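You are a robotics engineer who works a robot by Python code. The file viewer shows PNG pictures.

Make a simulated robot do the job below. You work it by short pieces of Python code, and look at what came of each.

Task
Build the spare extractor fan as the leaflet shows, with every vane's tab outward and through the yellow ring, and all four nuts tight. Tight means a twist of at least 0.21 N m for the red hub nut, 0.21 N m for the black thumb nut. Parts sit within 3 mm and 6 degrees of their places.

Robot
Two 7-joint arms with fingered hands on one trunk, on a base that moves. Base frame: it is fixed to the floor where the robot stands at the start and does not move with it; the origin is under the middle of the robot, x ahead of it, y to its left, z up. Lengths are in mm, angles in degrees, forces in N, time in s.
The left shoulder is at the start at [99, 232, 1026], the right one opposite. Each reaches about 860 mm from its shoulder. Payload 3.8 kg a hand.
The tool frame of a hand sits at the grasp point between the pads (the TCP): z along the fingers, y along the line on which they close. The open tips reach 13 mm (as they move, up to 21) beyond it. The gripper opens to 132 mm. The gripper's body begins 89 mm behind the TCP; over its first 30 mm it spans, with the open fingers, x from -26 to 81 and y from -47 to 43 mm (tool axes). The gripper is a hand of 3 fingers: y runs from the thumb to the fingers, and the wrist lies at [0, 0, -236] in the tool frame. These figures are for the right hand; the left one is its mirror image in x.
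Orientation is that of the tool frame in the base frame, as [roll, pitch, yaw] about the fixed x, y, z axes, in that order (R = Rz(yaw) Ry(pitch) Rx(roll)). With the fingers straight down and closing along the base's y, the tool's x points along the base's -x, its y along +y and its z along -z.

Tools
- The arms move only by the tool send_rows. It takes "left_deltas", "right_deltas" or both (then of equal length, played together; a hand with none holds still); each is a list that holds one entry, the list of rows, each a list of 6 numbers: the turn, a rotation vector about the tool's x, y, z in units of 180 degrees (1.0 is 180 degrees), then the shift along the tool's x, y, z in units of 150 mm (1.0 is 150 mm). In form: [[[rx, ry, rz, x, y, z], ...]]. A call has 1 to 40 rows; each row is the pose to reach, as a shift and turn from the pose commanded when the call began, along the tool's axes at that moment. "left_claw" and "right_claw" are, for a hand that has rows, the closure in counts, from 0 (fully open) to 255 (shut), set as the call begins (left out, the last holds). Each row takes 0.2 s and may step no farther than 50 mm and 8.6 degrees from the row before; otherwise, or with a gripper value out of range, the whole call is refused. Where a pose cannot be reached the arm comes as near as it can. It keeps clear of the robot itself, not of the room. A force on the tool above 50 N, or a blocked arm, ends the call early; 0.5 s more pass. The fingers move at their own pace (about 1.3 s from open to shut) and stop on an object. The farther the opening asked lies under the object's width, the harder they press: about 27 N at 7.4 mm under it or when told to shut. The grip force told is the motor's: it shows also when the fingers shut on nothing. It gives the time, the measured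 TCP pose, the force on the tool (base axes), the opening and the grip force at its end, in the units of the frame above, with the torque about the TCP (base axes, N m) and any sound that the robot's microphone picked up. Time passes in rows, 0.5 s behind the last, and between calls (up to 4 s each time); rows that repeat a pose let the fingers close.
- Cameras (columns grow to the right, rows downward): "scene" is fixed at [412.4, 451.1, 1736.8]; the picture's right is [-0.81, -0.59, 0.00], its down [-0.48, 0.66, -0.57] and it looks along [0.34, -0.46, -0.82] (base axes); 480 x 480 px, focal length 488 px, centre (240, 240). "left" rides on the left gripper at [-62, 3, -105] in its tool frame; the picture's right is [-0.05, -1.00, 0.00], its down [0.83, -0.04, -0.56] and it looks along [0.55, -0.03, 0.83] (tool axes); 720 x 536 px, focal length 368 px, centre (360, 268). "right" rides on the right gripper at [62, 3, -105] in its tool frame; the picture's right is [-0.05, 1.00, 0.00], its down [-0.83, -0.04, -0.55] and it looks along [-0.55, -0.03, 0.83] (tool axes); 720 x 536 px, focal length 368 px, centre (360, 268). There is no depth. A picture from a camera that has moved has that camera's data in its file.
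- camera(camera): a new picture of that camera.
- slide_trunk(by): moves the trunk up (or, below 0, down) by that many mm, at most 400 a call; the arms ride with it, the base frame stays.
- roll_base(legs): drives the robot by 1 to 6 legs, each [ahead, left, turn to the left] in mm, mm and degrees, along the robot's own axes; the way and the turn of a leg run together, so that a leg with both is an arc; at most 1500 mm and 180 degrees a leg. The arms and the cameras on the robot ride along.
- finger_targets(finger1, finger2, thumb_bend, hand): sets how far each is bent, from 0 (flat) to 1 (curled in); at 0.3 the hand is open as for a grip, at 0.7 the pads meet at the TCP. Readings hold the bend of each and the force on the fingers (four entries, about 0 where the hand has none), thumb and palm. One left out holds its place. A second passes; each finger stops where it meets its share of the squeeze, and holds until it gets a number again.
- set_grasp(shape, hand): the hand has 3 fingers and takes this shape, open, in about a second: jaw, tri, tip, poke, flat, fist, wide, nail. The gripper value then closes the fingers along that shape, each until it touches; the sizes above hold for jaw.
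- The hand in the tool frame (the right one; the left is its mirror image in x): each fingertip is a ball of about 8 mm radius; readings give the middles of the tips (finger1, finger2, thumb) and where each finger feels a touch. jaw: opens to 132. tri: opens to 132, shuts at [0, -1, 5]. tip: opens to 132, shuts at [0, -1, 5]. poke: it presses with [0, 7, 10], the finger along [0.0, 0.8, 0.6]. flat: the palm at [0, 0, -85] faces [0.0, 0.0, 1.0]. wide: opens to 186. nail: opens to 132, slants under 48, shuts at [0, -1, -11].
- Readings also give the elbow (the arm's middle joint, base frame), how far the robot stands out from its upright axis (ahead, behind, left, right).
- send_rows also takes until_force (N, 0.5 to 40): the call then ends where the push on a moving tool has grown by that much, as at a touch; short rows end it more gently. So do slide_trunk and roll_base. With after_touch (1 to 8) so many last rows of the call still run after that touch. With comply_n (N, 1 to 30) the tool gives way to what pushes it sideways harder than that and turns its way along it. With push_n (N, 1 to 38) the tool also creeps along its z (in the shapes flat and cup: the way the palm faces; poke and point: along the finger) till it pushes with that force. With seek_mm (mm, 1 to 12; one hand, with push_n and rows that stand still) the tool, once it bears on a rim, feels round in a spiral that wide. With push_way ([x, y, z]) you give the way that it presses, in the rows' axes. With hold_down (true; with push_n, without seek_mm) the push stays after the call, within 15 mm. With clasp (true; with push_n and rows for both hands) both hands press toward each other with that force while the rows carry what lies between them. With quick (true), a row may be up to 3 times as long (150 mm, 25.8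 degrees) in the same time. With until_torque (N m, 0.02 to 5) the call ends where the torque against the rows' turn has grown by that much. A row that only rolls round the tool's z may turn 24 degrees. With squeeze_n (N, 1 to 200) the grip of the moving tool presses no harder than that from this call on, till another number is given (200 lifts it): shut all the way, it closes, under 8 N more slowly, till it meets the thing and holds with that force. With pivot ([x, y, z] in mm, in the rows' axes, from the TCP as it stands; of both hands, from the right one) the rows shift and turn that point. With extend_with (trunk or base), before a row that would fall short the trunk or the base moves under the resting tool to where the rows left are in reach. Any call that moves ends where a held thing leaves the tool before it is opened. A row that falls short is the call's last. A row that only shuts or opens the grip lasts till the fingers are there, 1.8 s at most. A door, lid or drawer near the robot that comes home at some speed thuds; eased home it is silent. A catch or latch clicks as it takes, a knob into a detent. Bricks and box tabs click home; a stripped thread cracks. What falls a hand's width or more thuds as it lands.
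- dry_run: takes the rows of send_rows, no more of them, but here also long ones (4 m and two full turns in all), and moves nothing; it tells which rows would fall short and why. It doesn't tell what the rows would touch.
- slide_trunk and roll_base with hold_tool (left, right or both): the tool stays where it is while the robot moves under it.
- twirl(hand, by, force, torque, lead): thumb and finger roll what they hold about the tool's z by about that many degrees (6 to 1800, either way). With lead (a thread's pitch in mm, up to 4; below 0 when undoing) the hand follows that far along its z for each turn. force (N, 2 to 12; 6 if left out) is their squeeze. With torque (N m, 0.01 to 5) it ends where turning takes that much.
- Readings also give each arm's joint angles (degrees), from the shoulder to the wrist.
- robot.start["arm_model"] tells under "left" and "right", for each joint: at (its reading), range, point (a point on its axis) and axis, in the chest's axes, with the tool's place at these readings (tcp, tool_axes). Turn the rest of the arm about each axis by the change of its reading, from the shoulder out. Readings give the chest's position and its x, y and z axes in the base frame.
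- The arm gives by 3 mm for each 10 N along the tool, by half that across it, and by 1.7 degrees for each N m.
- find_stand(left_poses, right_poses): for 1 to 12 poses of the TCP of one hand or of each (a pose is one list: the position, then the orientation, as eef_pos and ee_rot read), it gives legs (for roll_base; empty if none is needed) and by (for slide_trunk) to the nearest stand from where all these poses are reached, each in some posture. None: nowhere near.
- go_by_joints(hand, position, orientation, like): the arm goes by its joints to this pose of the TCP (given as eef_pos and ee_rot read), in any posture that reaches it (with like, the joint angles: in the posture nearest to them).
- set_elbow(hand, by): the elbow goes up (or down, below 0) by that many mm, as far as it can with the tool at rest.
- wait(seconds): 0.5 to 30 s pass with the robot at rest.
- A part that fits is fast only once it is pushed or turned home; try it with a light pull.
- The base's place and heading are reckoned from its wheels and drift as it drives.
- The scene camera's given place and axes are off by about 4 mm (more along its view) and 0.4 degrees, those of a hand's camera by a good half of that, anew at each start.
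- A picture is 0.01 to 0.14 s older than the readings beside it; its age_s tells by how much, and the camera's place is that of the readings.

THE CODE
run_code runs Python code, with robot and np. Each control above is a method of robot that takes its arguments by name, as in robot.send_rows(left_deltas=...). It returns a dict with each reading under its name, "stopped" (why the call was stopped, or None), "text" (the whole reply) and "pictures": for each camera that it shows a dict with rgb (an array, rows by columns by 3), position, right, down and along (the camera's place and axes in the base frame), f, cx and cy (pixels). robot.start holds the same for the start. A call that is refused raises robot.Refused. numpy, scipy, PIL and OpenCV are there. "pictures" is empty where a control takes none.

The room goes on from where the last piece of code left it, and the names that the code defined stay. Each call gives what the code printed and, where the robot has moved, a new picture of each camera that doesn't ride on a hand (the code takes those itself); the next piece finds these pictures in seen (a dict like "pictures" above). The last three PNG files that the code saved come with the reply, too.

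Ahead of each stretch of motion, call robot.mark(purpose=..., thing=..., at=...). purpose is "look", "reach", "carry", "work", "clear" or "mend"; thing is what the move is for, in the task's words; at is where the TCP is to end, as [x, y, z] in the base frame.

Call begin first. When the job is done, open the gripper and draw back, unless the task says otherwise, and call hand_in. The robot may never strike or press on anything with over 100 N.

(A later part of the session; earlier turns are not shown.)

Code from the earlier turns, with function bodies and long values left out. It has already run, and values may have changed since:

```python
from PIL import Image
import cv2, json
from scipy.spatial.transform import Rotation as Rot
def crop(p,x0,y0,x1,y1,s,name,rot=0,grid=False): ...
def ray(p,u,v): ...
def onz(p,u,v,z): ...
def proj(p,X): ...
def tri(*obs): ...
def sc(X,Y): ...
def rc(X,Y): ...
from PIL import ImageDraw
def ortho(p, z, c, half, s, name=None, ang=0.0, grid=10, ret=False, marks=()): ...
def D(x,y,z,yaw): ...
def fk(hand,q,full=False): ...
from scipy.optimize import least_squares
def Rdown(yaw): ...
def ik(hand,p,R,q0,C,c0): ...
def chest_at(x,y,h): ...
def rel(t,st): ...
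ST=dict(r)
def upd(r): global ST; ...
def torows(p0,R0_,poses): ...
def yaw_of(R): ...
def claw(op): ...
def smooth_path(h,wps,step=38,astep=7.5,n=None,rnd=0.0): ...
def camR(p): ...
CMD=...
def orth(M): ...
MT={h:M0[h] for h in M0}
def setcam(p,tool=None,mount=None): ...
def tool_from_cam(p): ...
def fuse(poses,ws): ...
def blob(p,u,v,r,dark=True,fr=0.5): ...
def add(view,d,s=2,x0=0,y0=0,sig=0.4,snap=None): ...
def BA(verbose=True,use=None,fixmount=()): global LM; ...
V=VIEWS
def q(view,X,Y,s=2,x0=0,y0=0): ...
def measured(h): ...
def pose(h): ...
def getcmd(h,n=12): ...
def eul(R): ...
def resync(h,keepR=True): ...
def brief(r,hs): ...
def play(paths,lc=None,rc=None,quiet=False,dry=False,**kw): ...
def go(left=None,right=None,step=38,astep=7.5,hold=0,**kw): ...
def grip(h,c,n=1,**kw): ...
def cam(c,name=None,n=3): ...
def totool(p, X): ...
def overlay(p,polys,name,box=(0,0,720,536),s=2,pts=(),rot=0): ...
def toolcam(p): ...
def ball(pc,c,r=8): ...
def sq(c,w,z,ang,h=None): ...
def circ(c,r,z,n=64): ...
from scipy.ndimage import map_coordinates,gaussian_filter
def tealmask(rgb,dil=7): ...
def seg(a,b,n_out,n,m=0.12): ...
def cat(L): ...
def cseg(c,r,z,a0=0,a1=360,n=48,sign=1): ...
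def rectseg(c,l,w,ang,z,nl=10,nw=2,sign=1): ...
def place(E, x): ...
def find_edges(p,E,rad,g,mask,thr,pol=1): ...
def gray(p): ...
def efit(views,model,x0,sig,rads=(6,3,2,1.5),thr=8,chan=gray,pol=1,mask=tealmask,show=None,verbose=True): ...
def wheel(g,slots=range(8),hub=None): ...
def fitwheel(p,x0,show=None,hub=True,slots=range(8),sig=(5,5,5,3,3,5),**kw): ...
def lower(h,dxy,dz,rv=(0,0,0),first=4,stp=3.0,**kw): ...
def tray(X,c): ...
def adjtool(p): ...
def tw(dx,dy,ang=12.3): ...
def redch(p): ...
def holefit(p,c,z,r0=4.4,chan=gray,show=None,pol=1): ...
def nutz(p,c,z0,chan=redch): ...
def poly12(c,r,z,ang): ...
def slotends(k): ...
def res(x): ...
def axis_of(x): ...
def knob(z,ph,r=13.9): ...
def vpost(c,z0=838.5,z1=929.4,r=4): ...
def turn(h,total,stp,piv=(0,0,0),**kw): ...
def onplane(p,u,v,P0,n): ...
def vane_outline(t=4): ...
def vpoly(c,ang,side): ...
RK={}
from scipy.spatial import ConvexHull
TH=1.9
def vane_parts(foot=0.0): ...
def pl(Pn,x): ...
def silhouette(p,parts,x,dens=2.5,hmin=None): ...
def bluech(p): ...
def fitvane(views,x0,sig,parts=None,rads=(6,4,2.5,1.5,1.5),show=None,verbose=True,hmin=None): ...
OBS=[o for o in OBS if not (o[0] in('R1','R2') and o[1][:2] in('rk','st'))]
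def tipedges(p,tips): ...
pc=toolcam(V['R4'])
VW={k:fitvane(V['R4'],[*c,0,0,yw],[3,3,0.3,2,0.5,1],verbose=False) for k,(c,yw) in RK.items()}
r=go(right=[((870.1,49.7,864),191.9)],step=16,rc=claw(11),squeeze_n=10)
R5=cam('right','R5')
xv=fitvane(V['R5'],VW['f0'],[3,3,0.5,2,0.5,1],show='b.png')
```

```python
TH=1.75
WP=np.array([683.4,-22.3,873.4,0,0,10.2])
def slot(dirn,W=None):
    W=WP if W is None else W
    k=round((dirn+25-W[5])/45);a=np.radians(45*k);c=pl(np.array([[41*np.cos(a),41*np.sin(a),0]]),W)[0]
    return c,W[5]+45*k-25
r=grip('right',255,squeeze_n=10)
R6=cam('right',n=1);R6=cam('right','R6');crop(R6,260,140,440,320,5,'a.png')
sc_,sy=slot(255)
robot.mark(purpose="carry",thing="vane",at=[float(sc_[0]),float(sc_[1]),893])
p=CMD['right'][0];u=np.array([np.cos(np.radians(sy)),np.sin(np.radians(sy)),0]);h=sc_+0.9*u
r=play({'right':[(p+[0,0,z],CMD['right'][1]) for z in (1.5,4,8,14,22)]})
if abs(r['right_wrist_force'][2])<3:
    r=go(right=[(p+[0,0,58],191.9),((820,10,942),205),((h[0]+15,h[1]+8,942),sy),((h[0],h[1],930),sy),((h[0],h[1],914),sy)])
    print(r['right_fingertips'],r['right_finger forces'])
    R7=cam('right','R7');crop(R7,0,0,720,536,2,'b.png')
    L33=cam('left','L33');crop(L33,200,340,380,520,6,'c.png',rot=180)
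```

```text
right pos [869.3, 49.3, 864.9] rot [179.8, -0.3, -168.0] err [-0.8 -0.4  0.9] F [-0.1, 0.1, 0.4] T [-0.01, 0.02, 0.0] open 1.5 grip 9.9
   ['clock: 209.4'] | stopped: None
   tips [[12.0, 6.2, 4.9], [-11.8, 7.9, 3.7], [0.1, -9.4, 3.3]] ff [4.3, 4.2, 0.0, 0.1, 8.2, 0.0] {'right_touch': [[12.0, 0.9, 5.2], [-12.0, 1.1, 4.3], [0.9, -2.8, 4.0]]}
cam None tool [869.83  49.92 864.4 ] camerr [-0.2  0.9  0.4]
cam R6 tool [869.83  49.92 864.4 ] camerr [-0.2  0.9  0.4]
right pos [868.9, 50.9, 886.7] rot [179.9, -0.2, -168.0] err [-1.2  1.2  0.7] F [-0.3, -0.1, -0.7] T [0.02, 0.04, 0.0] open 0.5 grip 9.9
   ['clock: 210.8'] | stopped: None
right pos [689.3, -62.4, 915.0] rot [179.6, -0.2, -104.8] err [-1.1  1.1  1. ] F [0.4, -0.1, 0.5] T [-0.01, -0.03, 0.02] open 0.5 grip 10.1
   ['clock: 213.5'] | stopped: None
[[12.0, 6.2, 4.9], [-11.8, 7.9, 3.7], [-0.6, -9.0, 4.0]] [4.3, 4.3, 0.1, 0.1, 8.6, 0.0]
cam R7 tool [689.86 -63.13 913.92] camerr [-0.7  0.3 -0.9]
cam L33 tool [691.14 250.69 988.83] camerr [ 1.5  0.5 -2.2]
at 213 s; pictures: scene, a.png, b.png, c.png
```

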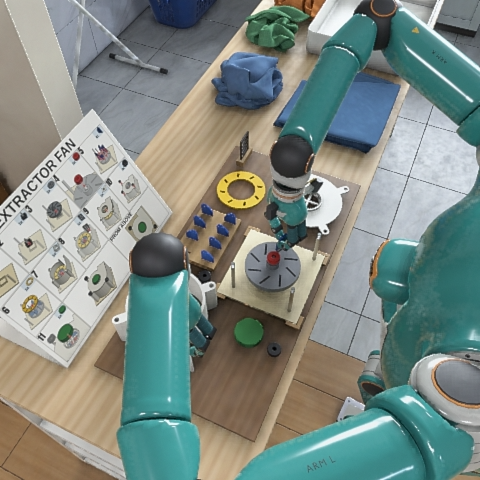

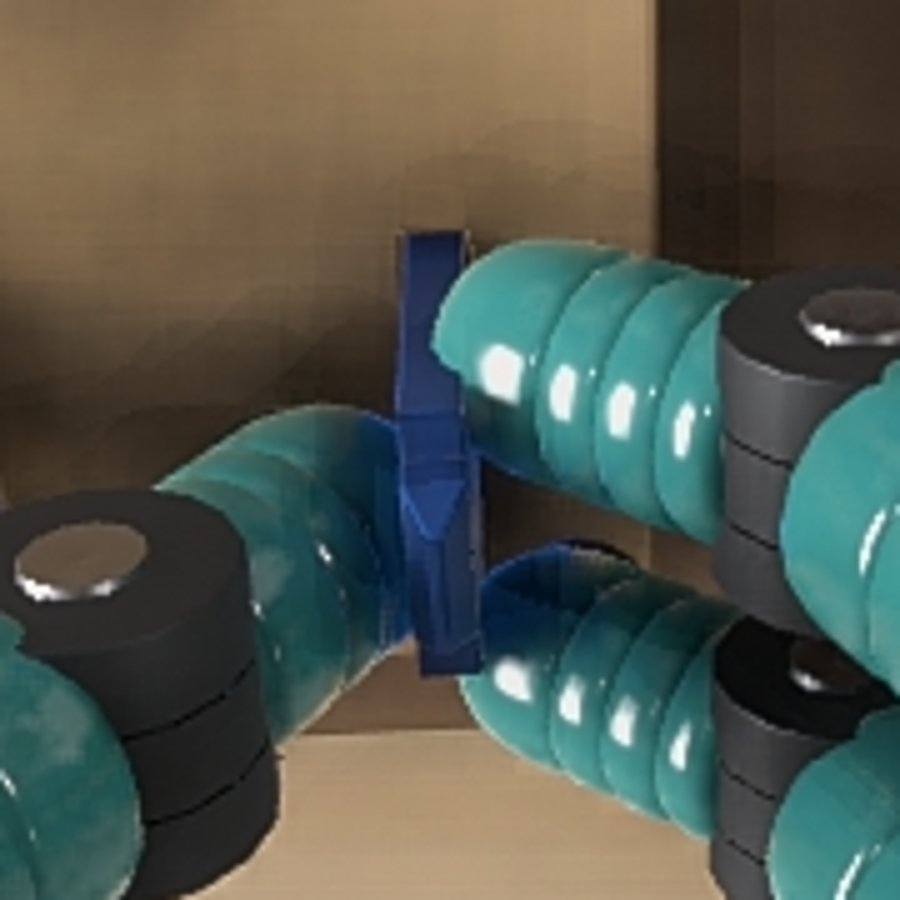

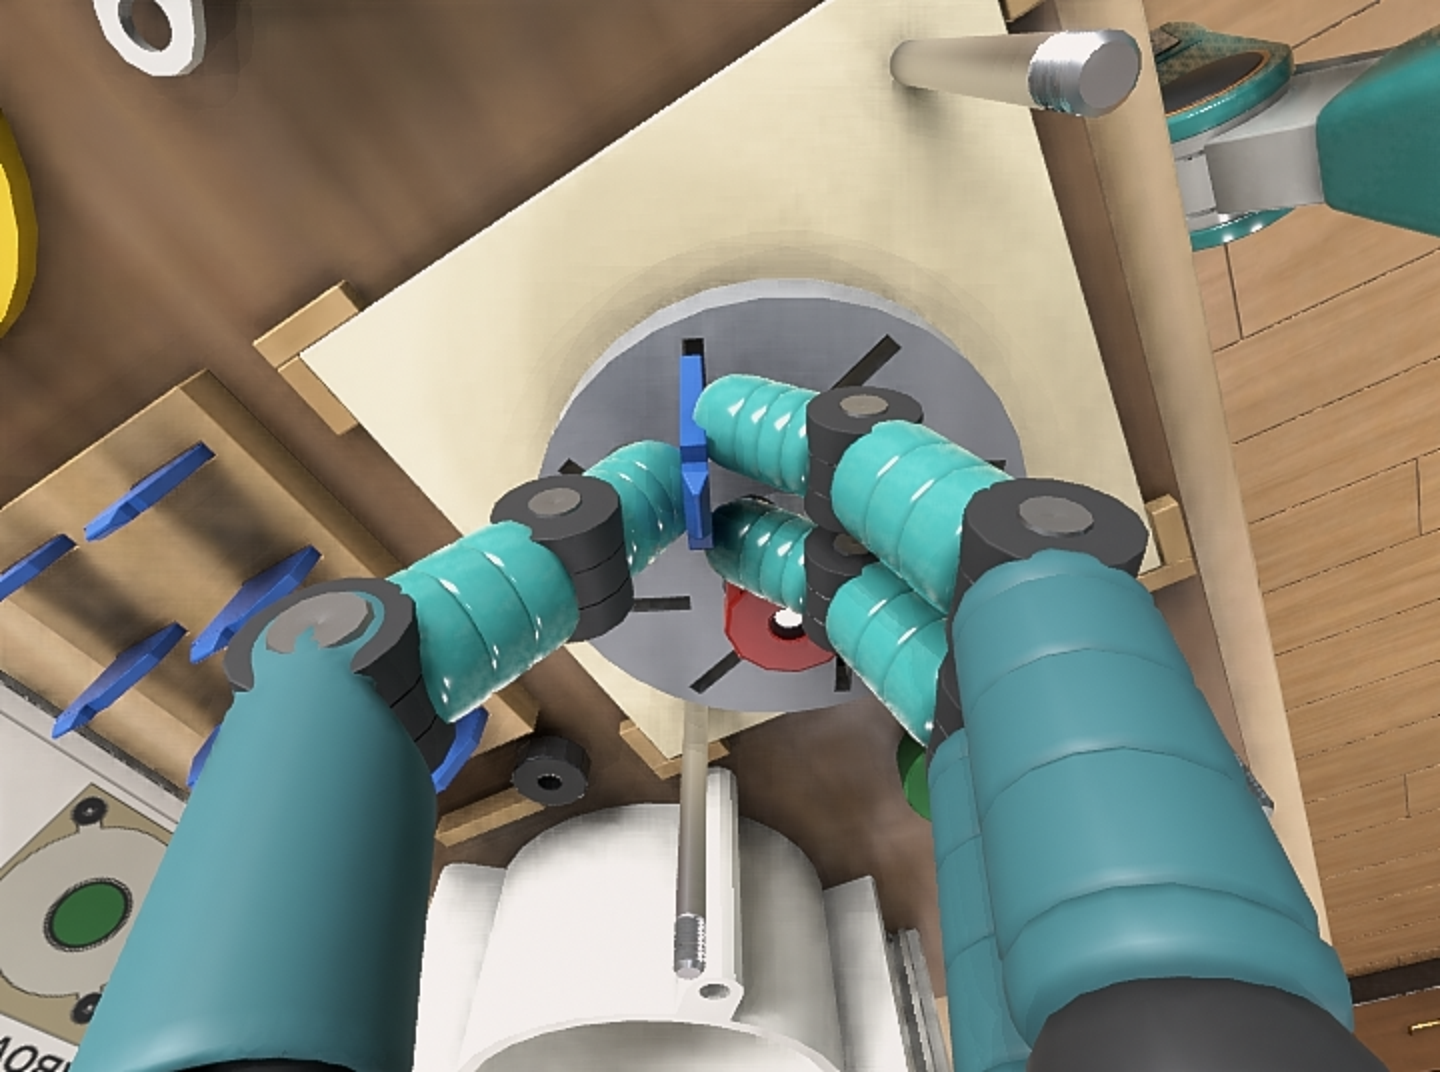

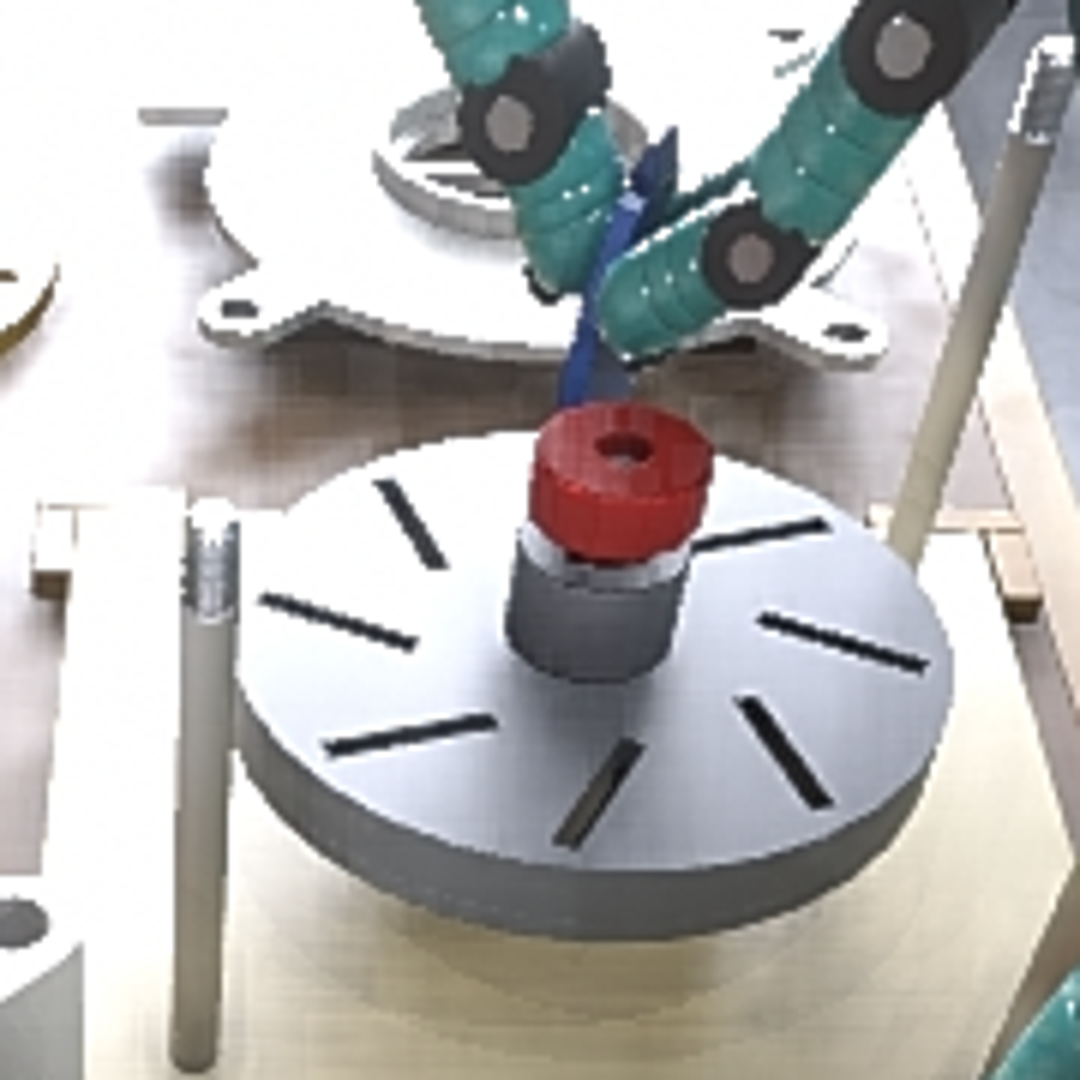

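```python
add('R7',dict(n1=(549,782)),sig=0.5,snap=8);add('R7',dict(h1=(715,990),rk0=(531,712),rk3=(179,386),covC=(148,24),st1=(445,843)),sig=0.8)
add('R4',dict(rk3=(14,-2)),sig=50)
OBS=[o for o in OBS if not(o[0]=='R4' and o[1]=='rk3')]
BA(False);print(MT['right'][0],adjtool(V['R7'])[0])
p=V['R7']
xw=fitwheel(p,WP,hub=False,sig=(3,3,1,0.5,0.5,2),show='a.png')
xw3=fitwheel(V['L33'],WP,hub=False,sig=(3,3,1,0.5,0.5,2))
t,Rr=adjtool(p)
c_,sy=slot(255,xw);print(totool(p,c_),sy,yaw_of(Rr)%360)
v0=np.r_[t+Rr@[-0.95,-1.0,20.2],0,0,sy]
overlay(p,[(sq(c_,28.5,c_[2],sy,4.27),0)]+[(pl(np.array([(u,s*TH,h) for u,h in [(-14,-10),(14,-10),(14,27.2),(-4.6,27.2),(-14,13),(-14,-10)]]),v0),1) for s in(1,-1)],'b.png',(315,160,385,285),10)
crop(p,325,160,370,215,22,'c.png',grid=5)
```

```text
[  61.39    5.86 -105.69] [689.47 -62.78 914.19]
fit [683.93 -20.84 872.27   0.12  -0.09  10.59] 
  +- [0.07 0.18 0.3  0.2  0.25 0.08] n 61 / 192 mad 0.08
fit [682.9  -21.58 872.5    0.13   0.08  10.62] 
  +- [0.09 0.95 0.63 0.14 0.15 0.16] n 170 / 192 mad 0.13
[-2.1  -1.65 41.99] 255.58856320676688 255.25631513258608
at 213 s; pictures: a.png, b.png, c.png
```

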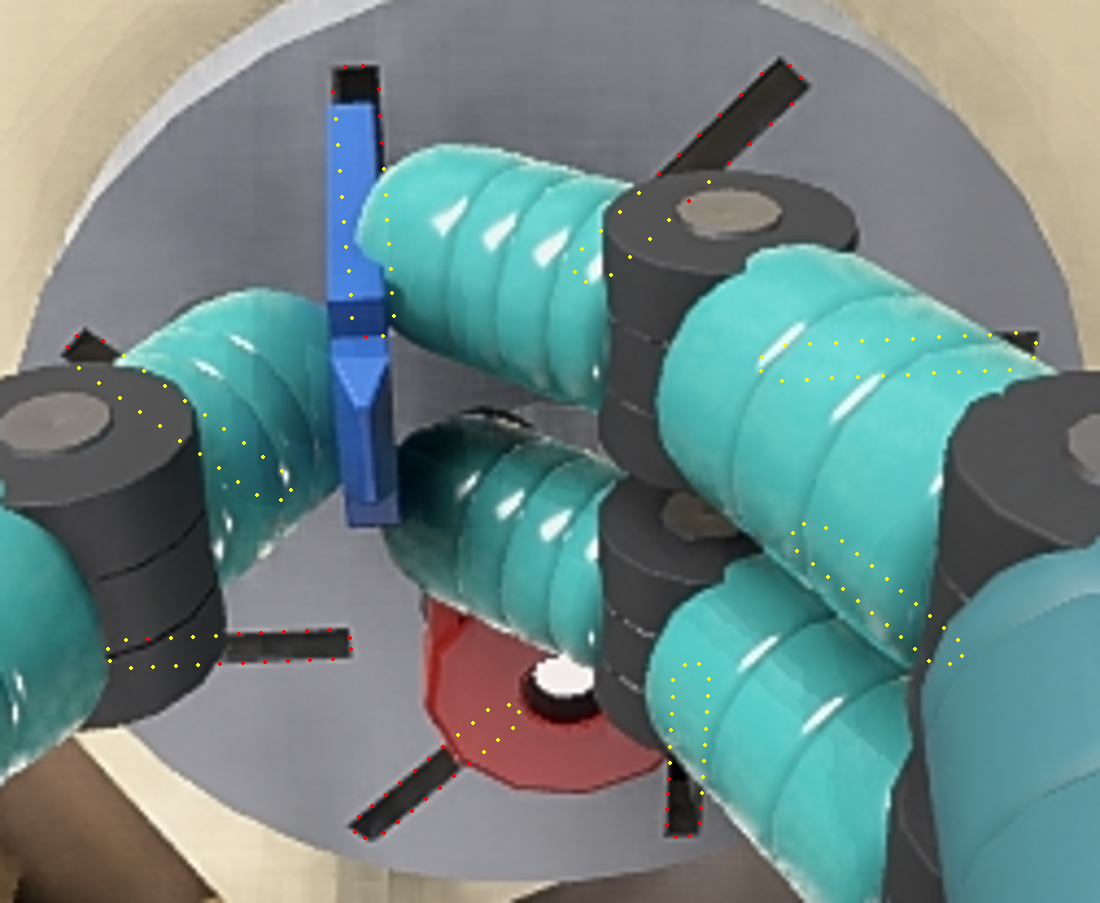

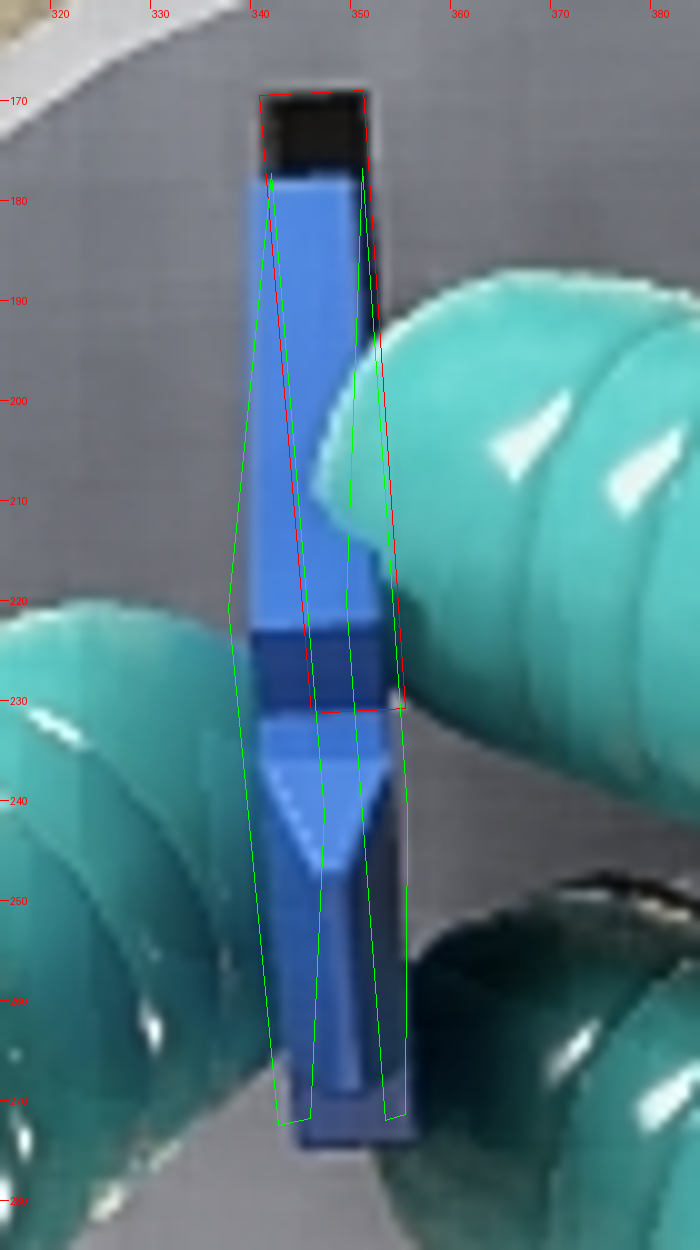

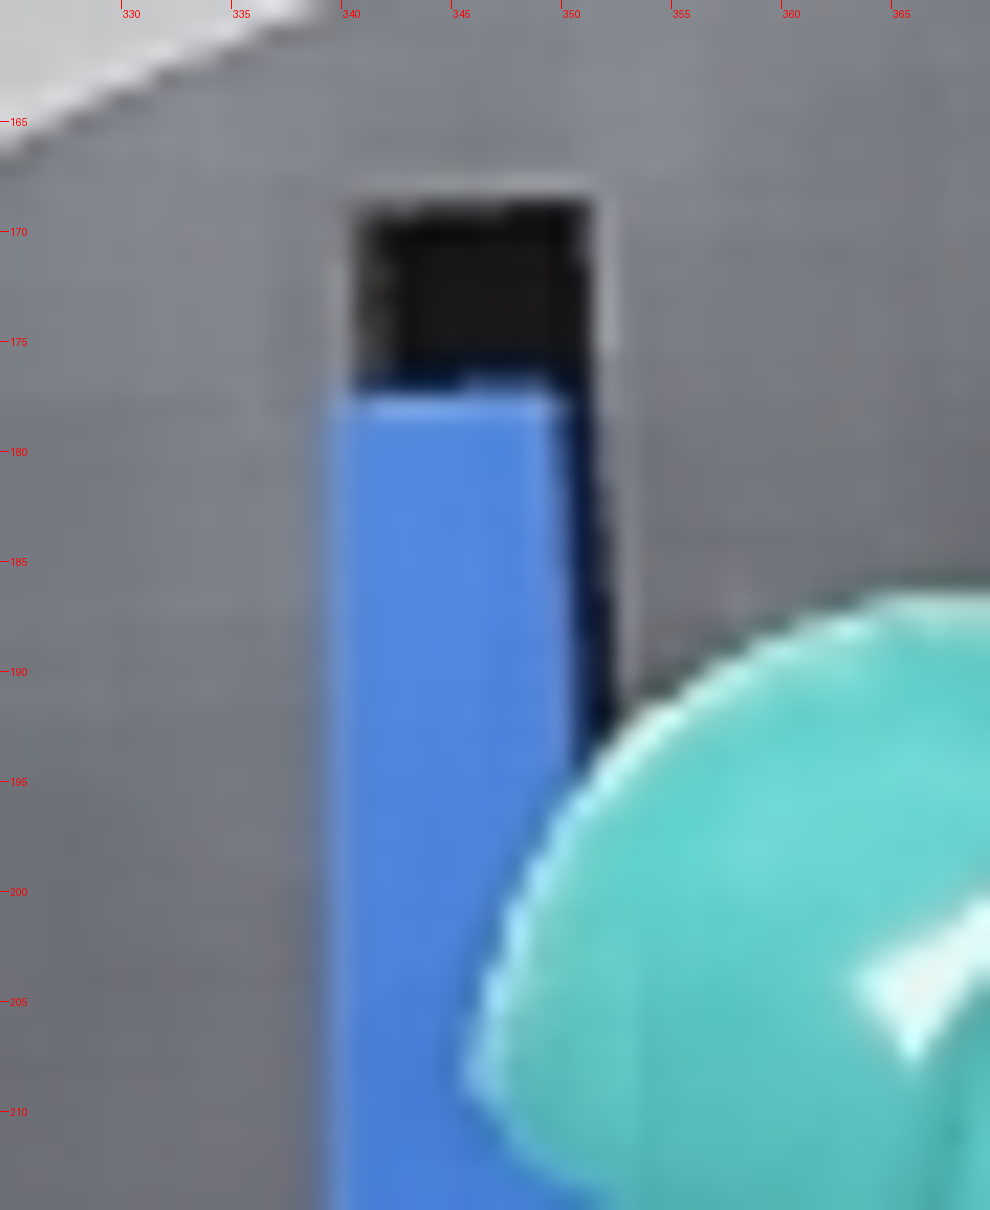

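```python
def find_edges_rgb(p,E,rad,G,mask,thr):
    uv=proj(p,E[0]);t=proj(p,E[0]+0.2*E[1])-uv;t/=np.linalg.norm(t,axis=1)[:,None]+1e-9
    n=np.c_[-t[:,1],t[:,0]];s=np.arange(-rad-1,rad+1.01,0.25);d=0
    for g in G:
        prof=0
        for k in(-0.7,0,0.7):
            Q=uv[:,None]+s[None,:,None]*n[:,None]+k*t[:,None]-0.5
            prof=prof+map_coordinates(g,[Q[...,1],Q[...,0]],order=1,mode='nearest')/3
        d=d+(prof[:,4:]-prof[:,:-4])**2
    d=np.sqrt(d);ss=s[2:-2];dw=d*np.exp(-0.5*(ss/rad)**2)
    j=np.clip(dw.argmax(1),2,len(ss)-3);i=np.arange(len(j))
    W=np.stack([np.maximum(d[i,np.clip(j+k,0,len(ss)-1)]-0.6*d[i,j],0) for k in range(-4,5)],1)
    off=ss[j]+(W@(np.arange(-4,5)*0.25))/(W.sum(1)+1e-9);e=uv+off[:,None]*n;H,Wd=G[0].shape
    ok=(d[i,j]>thr)&(j>2)&(j<len(ss)-3)&(e[:,0]>3)&(e[:,0]<Wd-3)&(e[:,1]>3)&(e[:,1]<H-3)
    if mask is not None: ok&=~mask[np.clip(e[:,1].astype(int),0,H-1),np.clip(e[:,0].astype(int),0,Wd-1)]
    return e,n,ok
def rgbch(p):
    f=cv2.GaussianBlur(p['rgb'].astype(np.float32),(0,0),0.5);return [f[...,i] for i in range(3)]
VG=dict(T=1.95,f=9.5,sh=27.2,tb=11.3,ts=30.0,tt=34.3,si=-4.6)
def held_model(g,side):
    T,f,sh,tb,ts,tt,si=[g[k] for k in('T','f','sh','tb','ts','tt','si')];z=(0,0,1);L=[]
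    for s in(1,-1):
        if side=='outer':
            L+=[seg((14,s*T,-f),(14,s*T,8),z,9,0.1),seg((14,s*T,sh),(tb,s*T,sh),z,3,0.2),seg((tb,s*T,ts),(tb-1.5,s*.5,tt),z,3,0.2),seg((si,s*T,sh),(si+2,s*T,sh),z,2,0.25)]
            if s==1: L+=[seg((14,s*T,8),(14,s*T,sh),z,9,0.05)]
        else:
            L+=[seg((-14,s*T,-f),(-14,s*T,8),z,9,0.1),seg((si,s*T,sh),(0.3,s*T,sh),z,4,0.2),seg((0.3,s*T,ts),(1.8,s*.5,tt),z,3,0.2),seg((-9,s*T,20.5),(si,s*T,sh),z,5,0.1)]
            if s==1: L+=[seg((-14,s*T,13),(-9,s*T,20.5),z,4,0.1)]
    if side=='outer': cr=[(14,-f),(14,sh),(tb,sh),(si,sh)]
    else: cr=[(-14,-f),(-14,13),(si,sh),(0.3,sh)]
    L+=[seg((u,-T,h),(u,T,h),z,4,0.25) for u,h in cr]
    return cat(L)
def gfit(p,model,x0,sig,rads,thr=10,show=None,priorR=None,mask=None,pad=14):
    x=np.array(x0,float);x0=x.copy();sig=np.array(sig,float);G=rgbch(p)
    for rad in rads:
        F=find_edges_rgb(p,model(x),rad,G,mask,thr);n=F[2].sum()
        def res(x): return np.r_[(((proj(p,model(x)[0])-F[0])*F[1]).sum(1))[F[2]]/0.5,(x-x0)/sig]
        def loss(z):
            c=max(rad/1.5,1)**2;w=np.arange(len(z))<n
            return np.where(w,np.array([c*np.log1p(z/c),1/(1+z/c),-1/c/(1+z/c)**2]),np.array([z,np.ones_like(z),0*z]))
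        s=least_squares(res,x,loss=loss);x=s.x
    e=s.fun[:n]*0.5
    info=dict(n=int(n),N=len(F[2]),mad=float(np.median(abs(e)).round(2)),sd=np.sqrt(np.diag(np.linalg.pinv(s.jac.T@s.jac))))
    if show:
        uv=proj(p,model(x)[0]);lo=np.maximum(uv.min(0)-pad,0).astype(int);hi=np.minimum(uv.max(0)+pad,p['rgb'].shape[1::-1]).astype(int);sc_=min(1100/max(hi-lo),12)
        im=Image.fromarray(p['rgb'][lo[1]:hi[1],lo[0]:hi[0]]).resize(tuple(((hi-lo)*sc_).astype(int)),Image.BICUBIC);d=ImageDraw.Draw(im)
        for a,ok in zip((uv-lo)*sc_,F[2]): d.ellipse([a[0]-2,a[1]-2,a[0]+2,a[1]+2],fill=(255,0,0) if ok else (255,255,0))
        if show is True: info['im']=im
        else: im.save(show)
    return x,info
FLIP=np.diag([1.,-1,-1])
def upcam(p):
    """camera in the 'upright tool' frame: x = tool x, y = -tool y, z up"""
    return setcam(p,(np.zeros(3),FLIP))
def fitheld(p,x0,sig=(1,1,0.5,3,1,1.5),show=None,g=None):
    side='outer' if p['hand']=='right' else 'inner';E=held_model(g or VG,side)
    x,info=gfit(upcam(p),lambda x:place(E,x),x0,sig,(4,3,2,1.5,1.5),show=show)
    print('held',x,info['n'],'/',info['N'],'mad',info['mad'],'sd',info['sd']);return x,info
pu=upcam(V['R7'])
def mdl(x):
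    g=dict(VG,T=x[6],f=x[7],tb=x[8],si=x[9]);return place(held_model(g,'outer'),x[:6])
x,info=gfit(pu,mdl,[-0.95,1.3,-20.2,2,0,0,1.95,9.5,11.3,-4.6],[1,1,0.4,3,1,1.5,0.2,2,0.4,0.5],(4,3,2,1.5,1.5),show='a.png');print(x,info)
for k in('R5','R6'):
    def mdl(x): return place(held_model(dict(VG,f=0),'outer'),x[:6])
    print(k,gfit(upcam(V[k]),mdl,[-0.95,0.5,-20.2,1,0,0],[1,1,0.4,3,1,1.5],(4,3,2,1.5,1.5),show='b.png' if k=='R5' else 'c.png'))
```

```text
[ -1.4    1.31 -20.11   2.36  -0.49   0.09   1.96  10.48  11.18  -4.93] {'n': 59, 'N': 59, 'mad': 0.04, 'sd': array([0.4 , 0.1 , 0.39, 0.13, 0.63, 0.35, 0.04, 1.19, 0.11, 0.2 ])}
R5 (array([ -0.67,   0.1 , -19.74,  -0.6 ,  -1.36,   1.07]), {'n': 54, 'N': 59, 'mad': 0.33, 'sd': array([0.18, 0.16, 0.35, 0.3 , 0.36, 0.39])})
R6 (array([ -0.57,   0.5 , -20.01,   0.31,  -1.76,   0.84]), {'n': 51, 'N': 59, 'mad': 0.22, 'sd': array([0.19, 0.13, 0.39, 0.25, 0.28, 0.39])})
at 213 s; pictures: a.png, b.png, c.png
```

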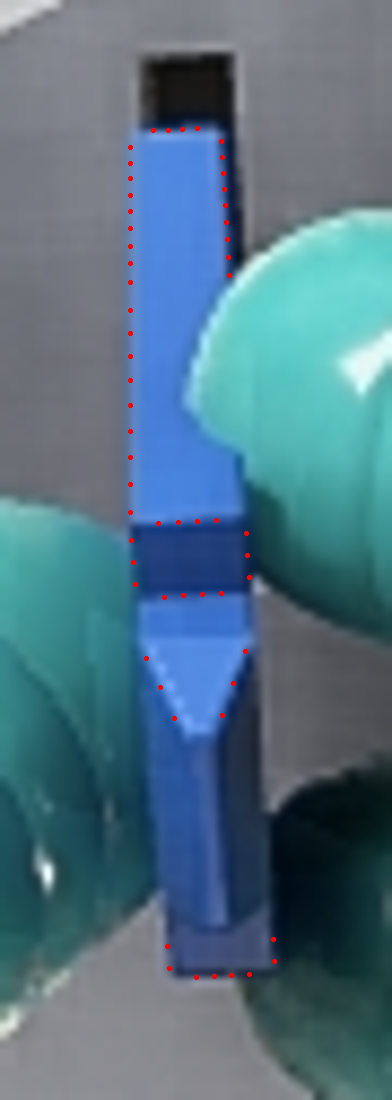

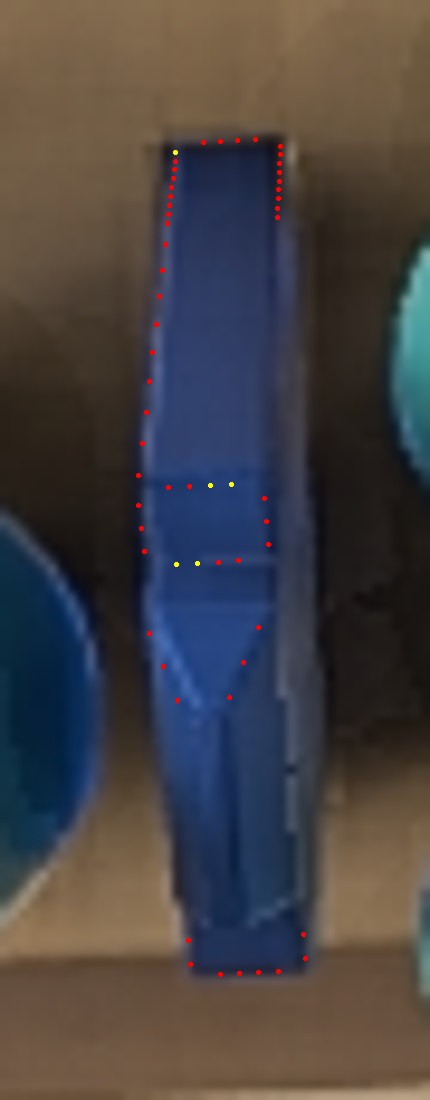

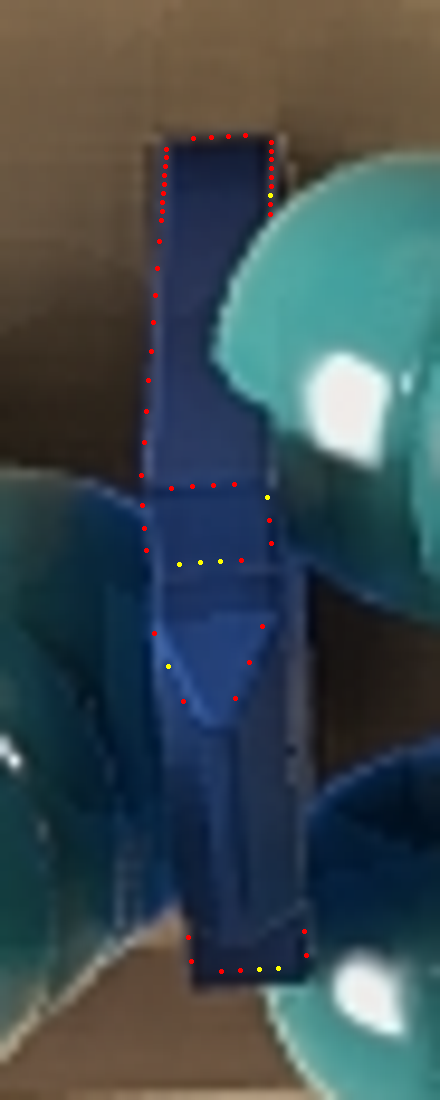

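```python
VG.update(T=1.96,f=10.3,tb=11.2,si=-4.9)
WZ=873.0
def Rof(x): return Rot.from_rotvec(np.radians([x[3],x[4],0])).as_matrix()@Rot.from_euler('z',x[5],degrees=True).as_matrix()
def vane_err(p,dirn,hx0,show=None,wsig=(3,3,0.5,0.4,0.4,1.5),hsig=(1,1,0.4,3,0.7,1.5),slots=range(8)):
    global WP
    h=p['hand'];t,Rr=adjtool(p)
    xh,info=fitheld(p,hx0,hsig,show=show)
    w0=WP.copy();w0[2]=WZ;w0[3:5]=0
    xw=fitwheel(p,w0,hub=False,sig=wsig,slots=slots,mask=lambda rgb:tealmask(rgb)|bluemask(rgb),rads=(5,3,2,1.5))
    Ru=Rr@FLIP;foot=t+Ru@pl(np.array([[0,0,-VG['f']]]),xh)[0];Rv=Ru@Rof(xh)
    c_,sy=slot(dirn,xw);Rs=Rof(np.r_[0,0,0,0,0,sy])
    d=Rs.T@(foot-c_);rv=np.degrees(Rot.from_matrix(Rs.T@Rv).as_rotvec())
    print('  foot vs slot (u,v,h)',d,'rot',rv)
    return dict(xh=xh,xw=xw,foot=foot,Rv=Rv,c=c_,Rs=Rs,d=d,rv=rv,t=t,R=Rr,hand=h)
def bluemask(rgb):
    f=rgb.astype(int);m=((f[...,2]-f[...,0]>0.35*(f[...,2]+f[...,0]+25))).astype(np.uint8)
    return cv2.dilate(m,np.ones((5,5),np.uint8))>0
def vane_target(E,hh,gain=1.0,rgain=1.0,off=(0,0)):
    """commanded pose that puts the foot hh above the slot, aligned"""
    pc_,Rc=CMD[E['hand']];dR=Rot.from_rotvec(rgain*Rot.from_matrix(E['Rs']@E['Rv'].T).as_rotvec()).as_matrix()
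    want=E['c']+E['Rs']@np.array([E['d'][0]*(1-gain)+off[0],E['d'][1]*(1-gain)+off[1],hh])
    tn=want-dR@(E['foot']-E['t'])
    return pc_+(tn-E['t']),dR@Rc
E=vane_err(V['R7'],255,[-1.2,1.3,-20.2,2.3,-0.4,0])
tg=vane_target(E,2.0);print(tg[0]-CMD['right'][0],eul(tg[1]))
r=go(right=[tg],step=4,astep=1.5)
R8=cam('right','R8');E=vane_err(R8,255,E['xh'],show='a.png');crop(R8,325,160,370,215,16,'b.png',grid=5)
```

```text
held [ -1.33   1.31 -20.07   2.35  -0.59   0.08] 59 / 59 mad 0.05 sd [0.16 0.09 0.34 0.12 0.18 0.34]
fit [683.94 -20.89 872.37   0.07  -0.02  10.61] 
  +- [0.07 0.19 0.33 0.2  0.26 0.09] n 57 / 192 mad 0.09
  foot vs slot (u,v,h) [ 0.84  0.08 11.49] rot [ 2.16 -0.61 -0.27]
[ 1.17  0.23 -9.47] [ 177.84    0.6  -104.54]
right pos [690.7, -62.8, 905.5] rot [177.7, 0.5, -104.8] err [-0.9  0.5  1. ] F [-0.3, 0.2, 0.5] T [0.03, -0.02, 0.01] open 0.5 grip 9.3
   ['clock: 214.4'] | stopped: None
cam R8 tool [691.19 -62.84 905.26] camerr [-0.5  0.9  1.3]
held [ -1.32   1.33 -20.03   2.42  -0.59   0.06] 59 / 59 mad 0.07 sd [0.16 0.1  0.34 0.13 0.18 0.36]
fit [684.32 -21.13 872.38  -0.29   0.13  10.75] 
  +- [0.09 0.25 0.37 0.25 0.26 0.13] n 53 / 192 mad 0.09
  foot vs slot (u,v,h) [0.07 0.22 2.33] rot [ 0.24 -0.02 -0.42]
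at 214 s; pictures: scene, a.png, b.png
```

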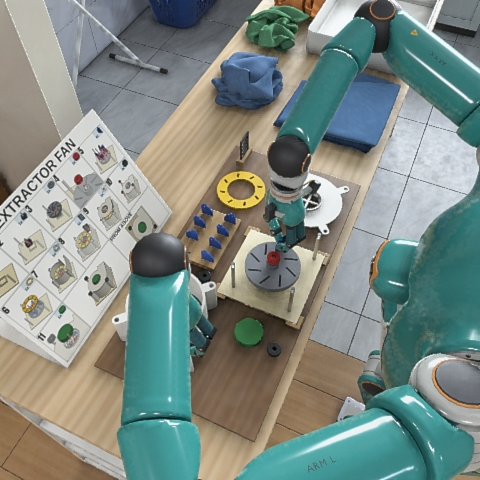

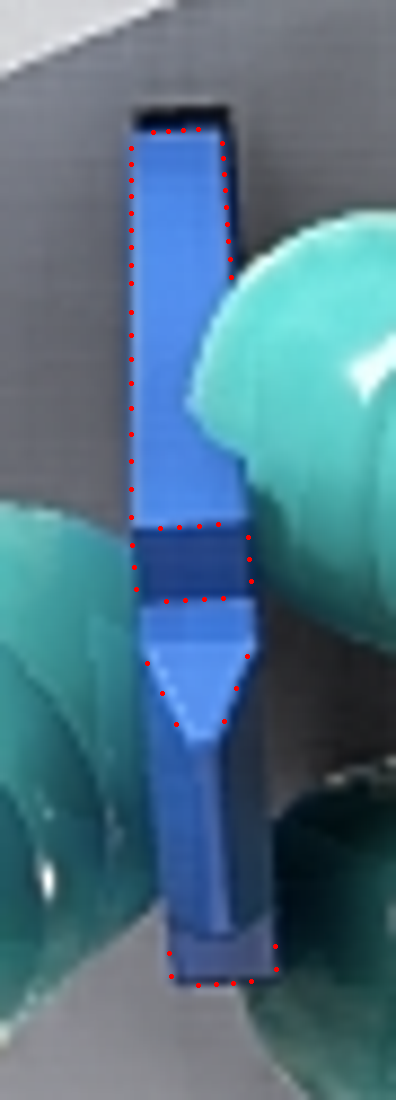

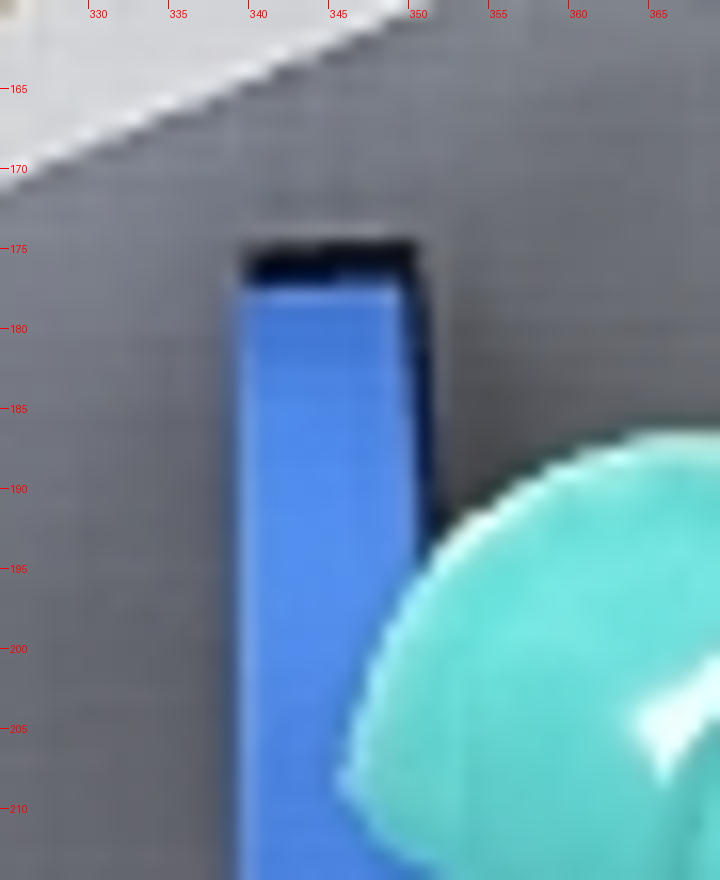

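```python
def insert(E,depth=11.5,stp=1.4,uf=1.5,**kw):
    h=E['hand'];h0=E['d'][2];p1,R1_=vane_target(E,h0,**kw)
    zs=np.r_[0.3,np.arange(1.2,h0+depth,stp),h0+depth]
    return play({h:[(p1-[0,0,z],R1_) for z in zs]},until_force=uf)
r=insert(E)
R9=cam('right','R9');crop(R9,260,130,450,320,5,'a.png')
L34=cam('left','L34');crop(L34,200,340,380,520,5,'c.png',rot=180)
xw=fitwheel(R9,np.r_[WP[:2],WZ,0,0,10.6],hub=False,sig=(3,3,1,2,2,2),mask=lambda rgb:tealmask(rgb)|bluemask(rgb))
xh,_=gfit(upcam(R9),lambda x:place(held_model(dict(VG,f=0),'outer'),x),E['xh'],(1,1,1,3,1,1.5),(4,3,2,1.5));print(xh)
t,Rr=adjtool(R9);print('vane base level over wheel',(t+Rr@FLIP@xh[:3])[2]-xw[2])
```

```text
right pos [691.5, -62.7, 895.2] rot [177.5, 0.8, -104.1] err [0.8 0.3 0.2] F [-0.6, -0.2, 0.6] T [-0.03, -0.01, 0.02] open 0.5 grip 10.3
   ['clock: 217.0', "stopped in row 10 (right hand): the force on the tool changed by as much as was asked; the commanded pose now lies on the row's line, as far along as the tool got"] | stopped: stopped in row 10 (right hand): the force on the tool changed by as much as was asked; the commanded pose now lies on the row's line, as far along as the tool got
cam R9 tool [691.05 -62.23 894.96] camerr [ 0.4  1.9 -0.3]
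cam L34 tool [690.9  250.58 988.99] camerr [ 1.1  0.4 -1.9]
fit [684.14 -20.78 872.    -0.27   0.21  10.83] 
  +- [0.08 0.26 0.4  0.24 0.33 0.16] n 56 / 192 mad 0.08
[ -1.04   1.31 -19.98   2.56  -1.44   0.37]
vane base level over wheel 2.957928916216133
at 217 s; pictures: scene, a.png, c.png
```

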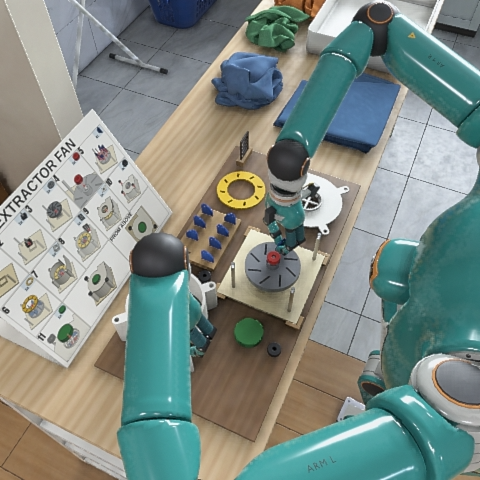

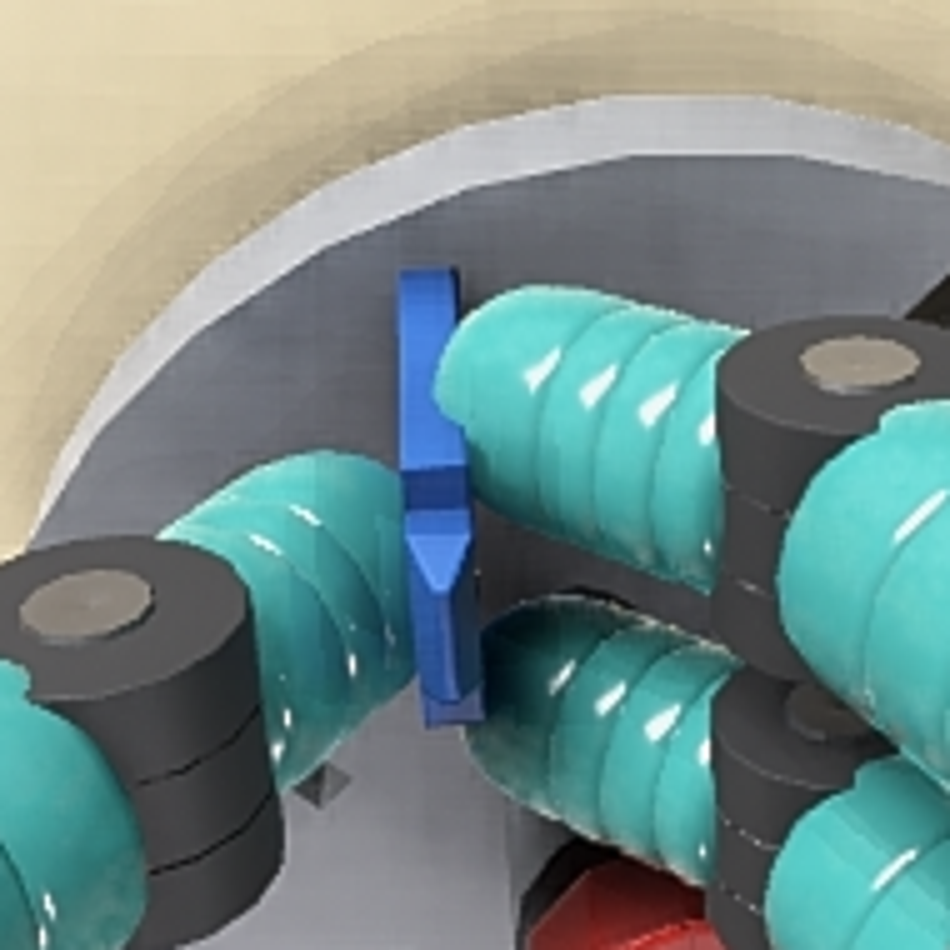

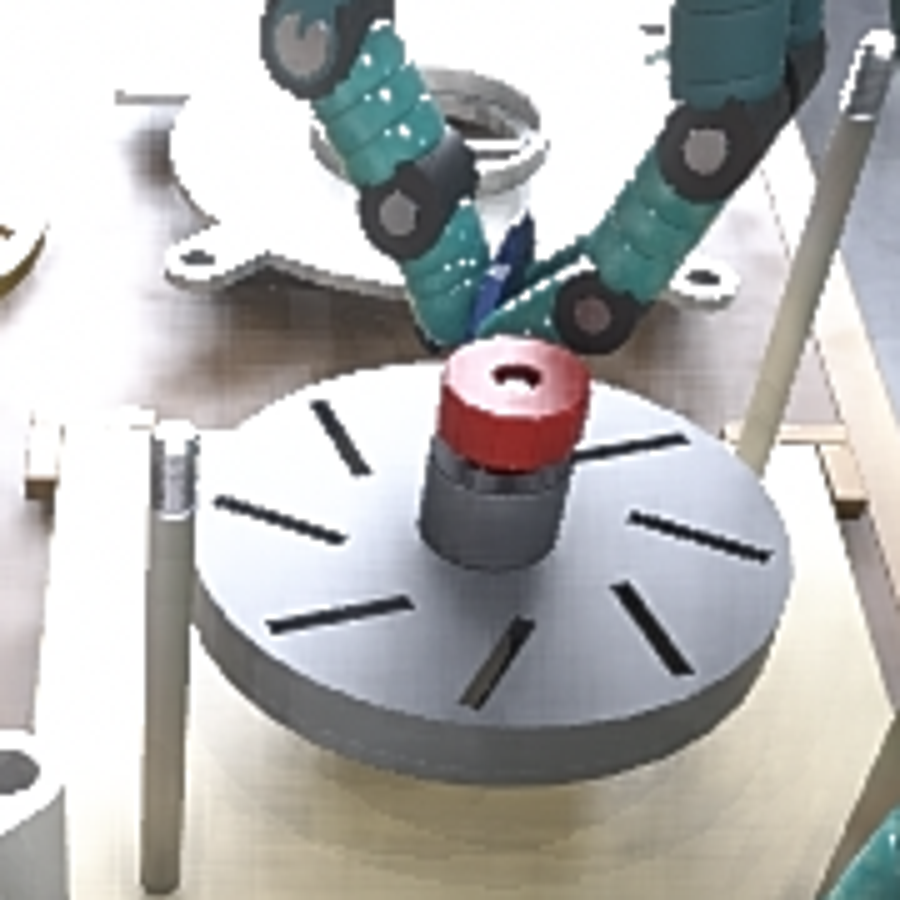

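```python
def slotpolys(W,ks,depths):
    out=[]
    for k in ks:
        c_=(41*np.cos(np.radians(45*k)),41*np.sin(np.radians(45*k)))
        for i,d in enumerate(depths): out.append((pl(sq(c_,28.5,-d,45*k-25,4.3),W),i))
    return out
w7=fitwheel(V['L7'],[606,225.6,845,0,0,17.2],verbose=False)
overlay(V['L7'],slotpolys(w7,[2],[0,8,12]),'a.png',(325,35,405,155),10)
w24=fitwheel(V['L24'],[690.05,-26.22,878.95,6.78,11.74,11.19],hub=False,verbose=False)
w28=fitwheel(V['L28'],[683.2,-22.5,873.2,0,0,12],hub=False,verbose=False)
p=V['L28'];q_=dict(p);q_['rgb']=(255*(p['rgb']/255.)**0.5).astype(np.uint8)
overlay(q_,slotpolys(w28,[0],[0,8,12]),'b.png',(310,35,370,150),10)
p=V['L22'];q_=dict(p);q_['rgb']=(255*(p['rgb']/255.)**0.5).astype(np.uint8);w22=fitwheel(p,[682.06,-21.46,873.88,0,0,10.84],hub=False,verbose=False)
overlay(q_,slotpolys(w22,[3],[0,8,12]),'c.png',(420,160,515,215),12)
```

```text
at 217 s; pictures: a.png, b.png, c.png
```

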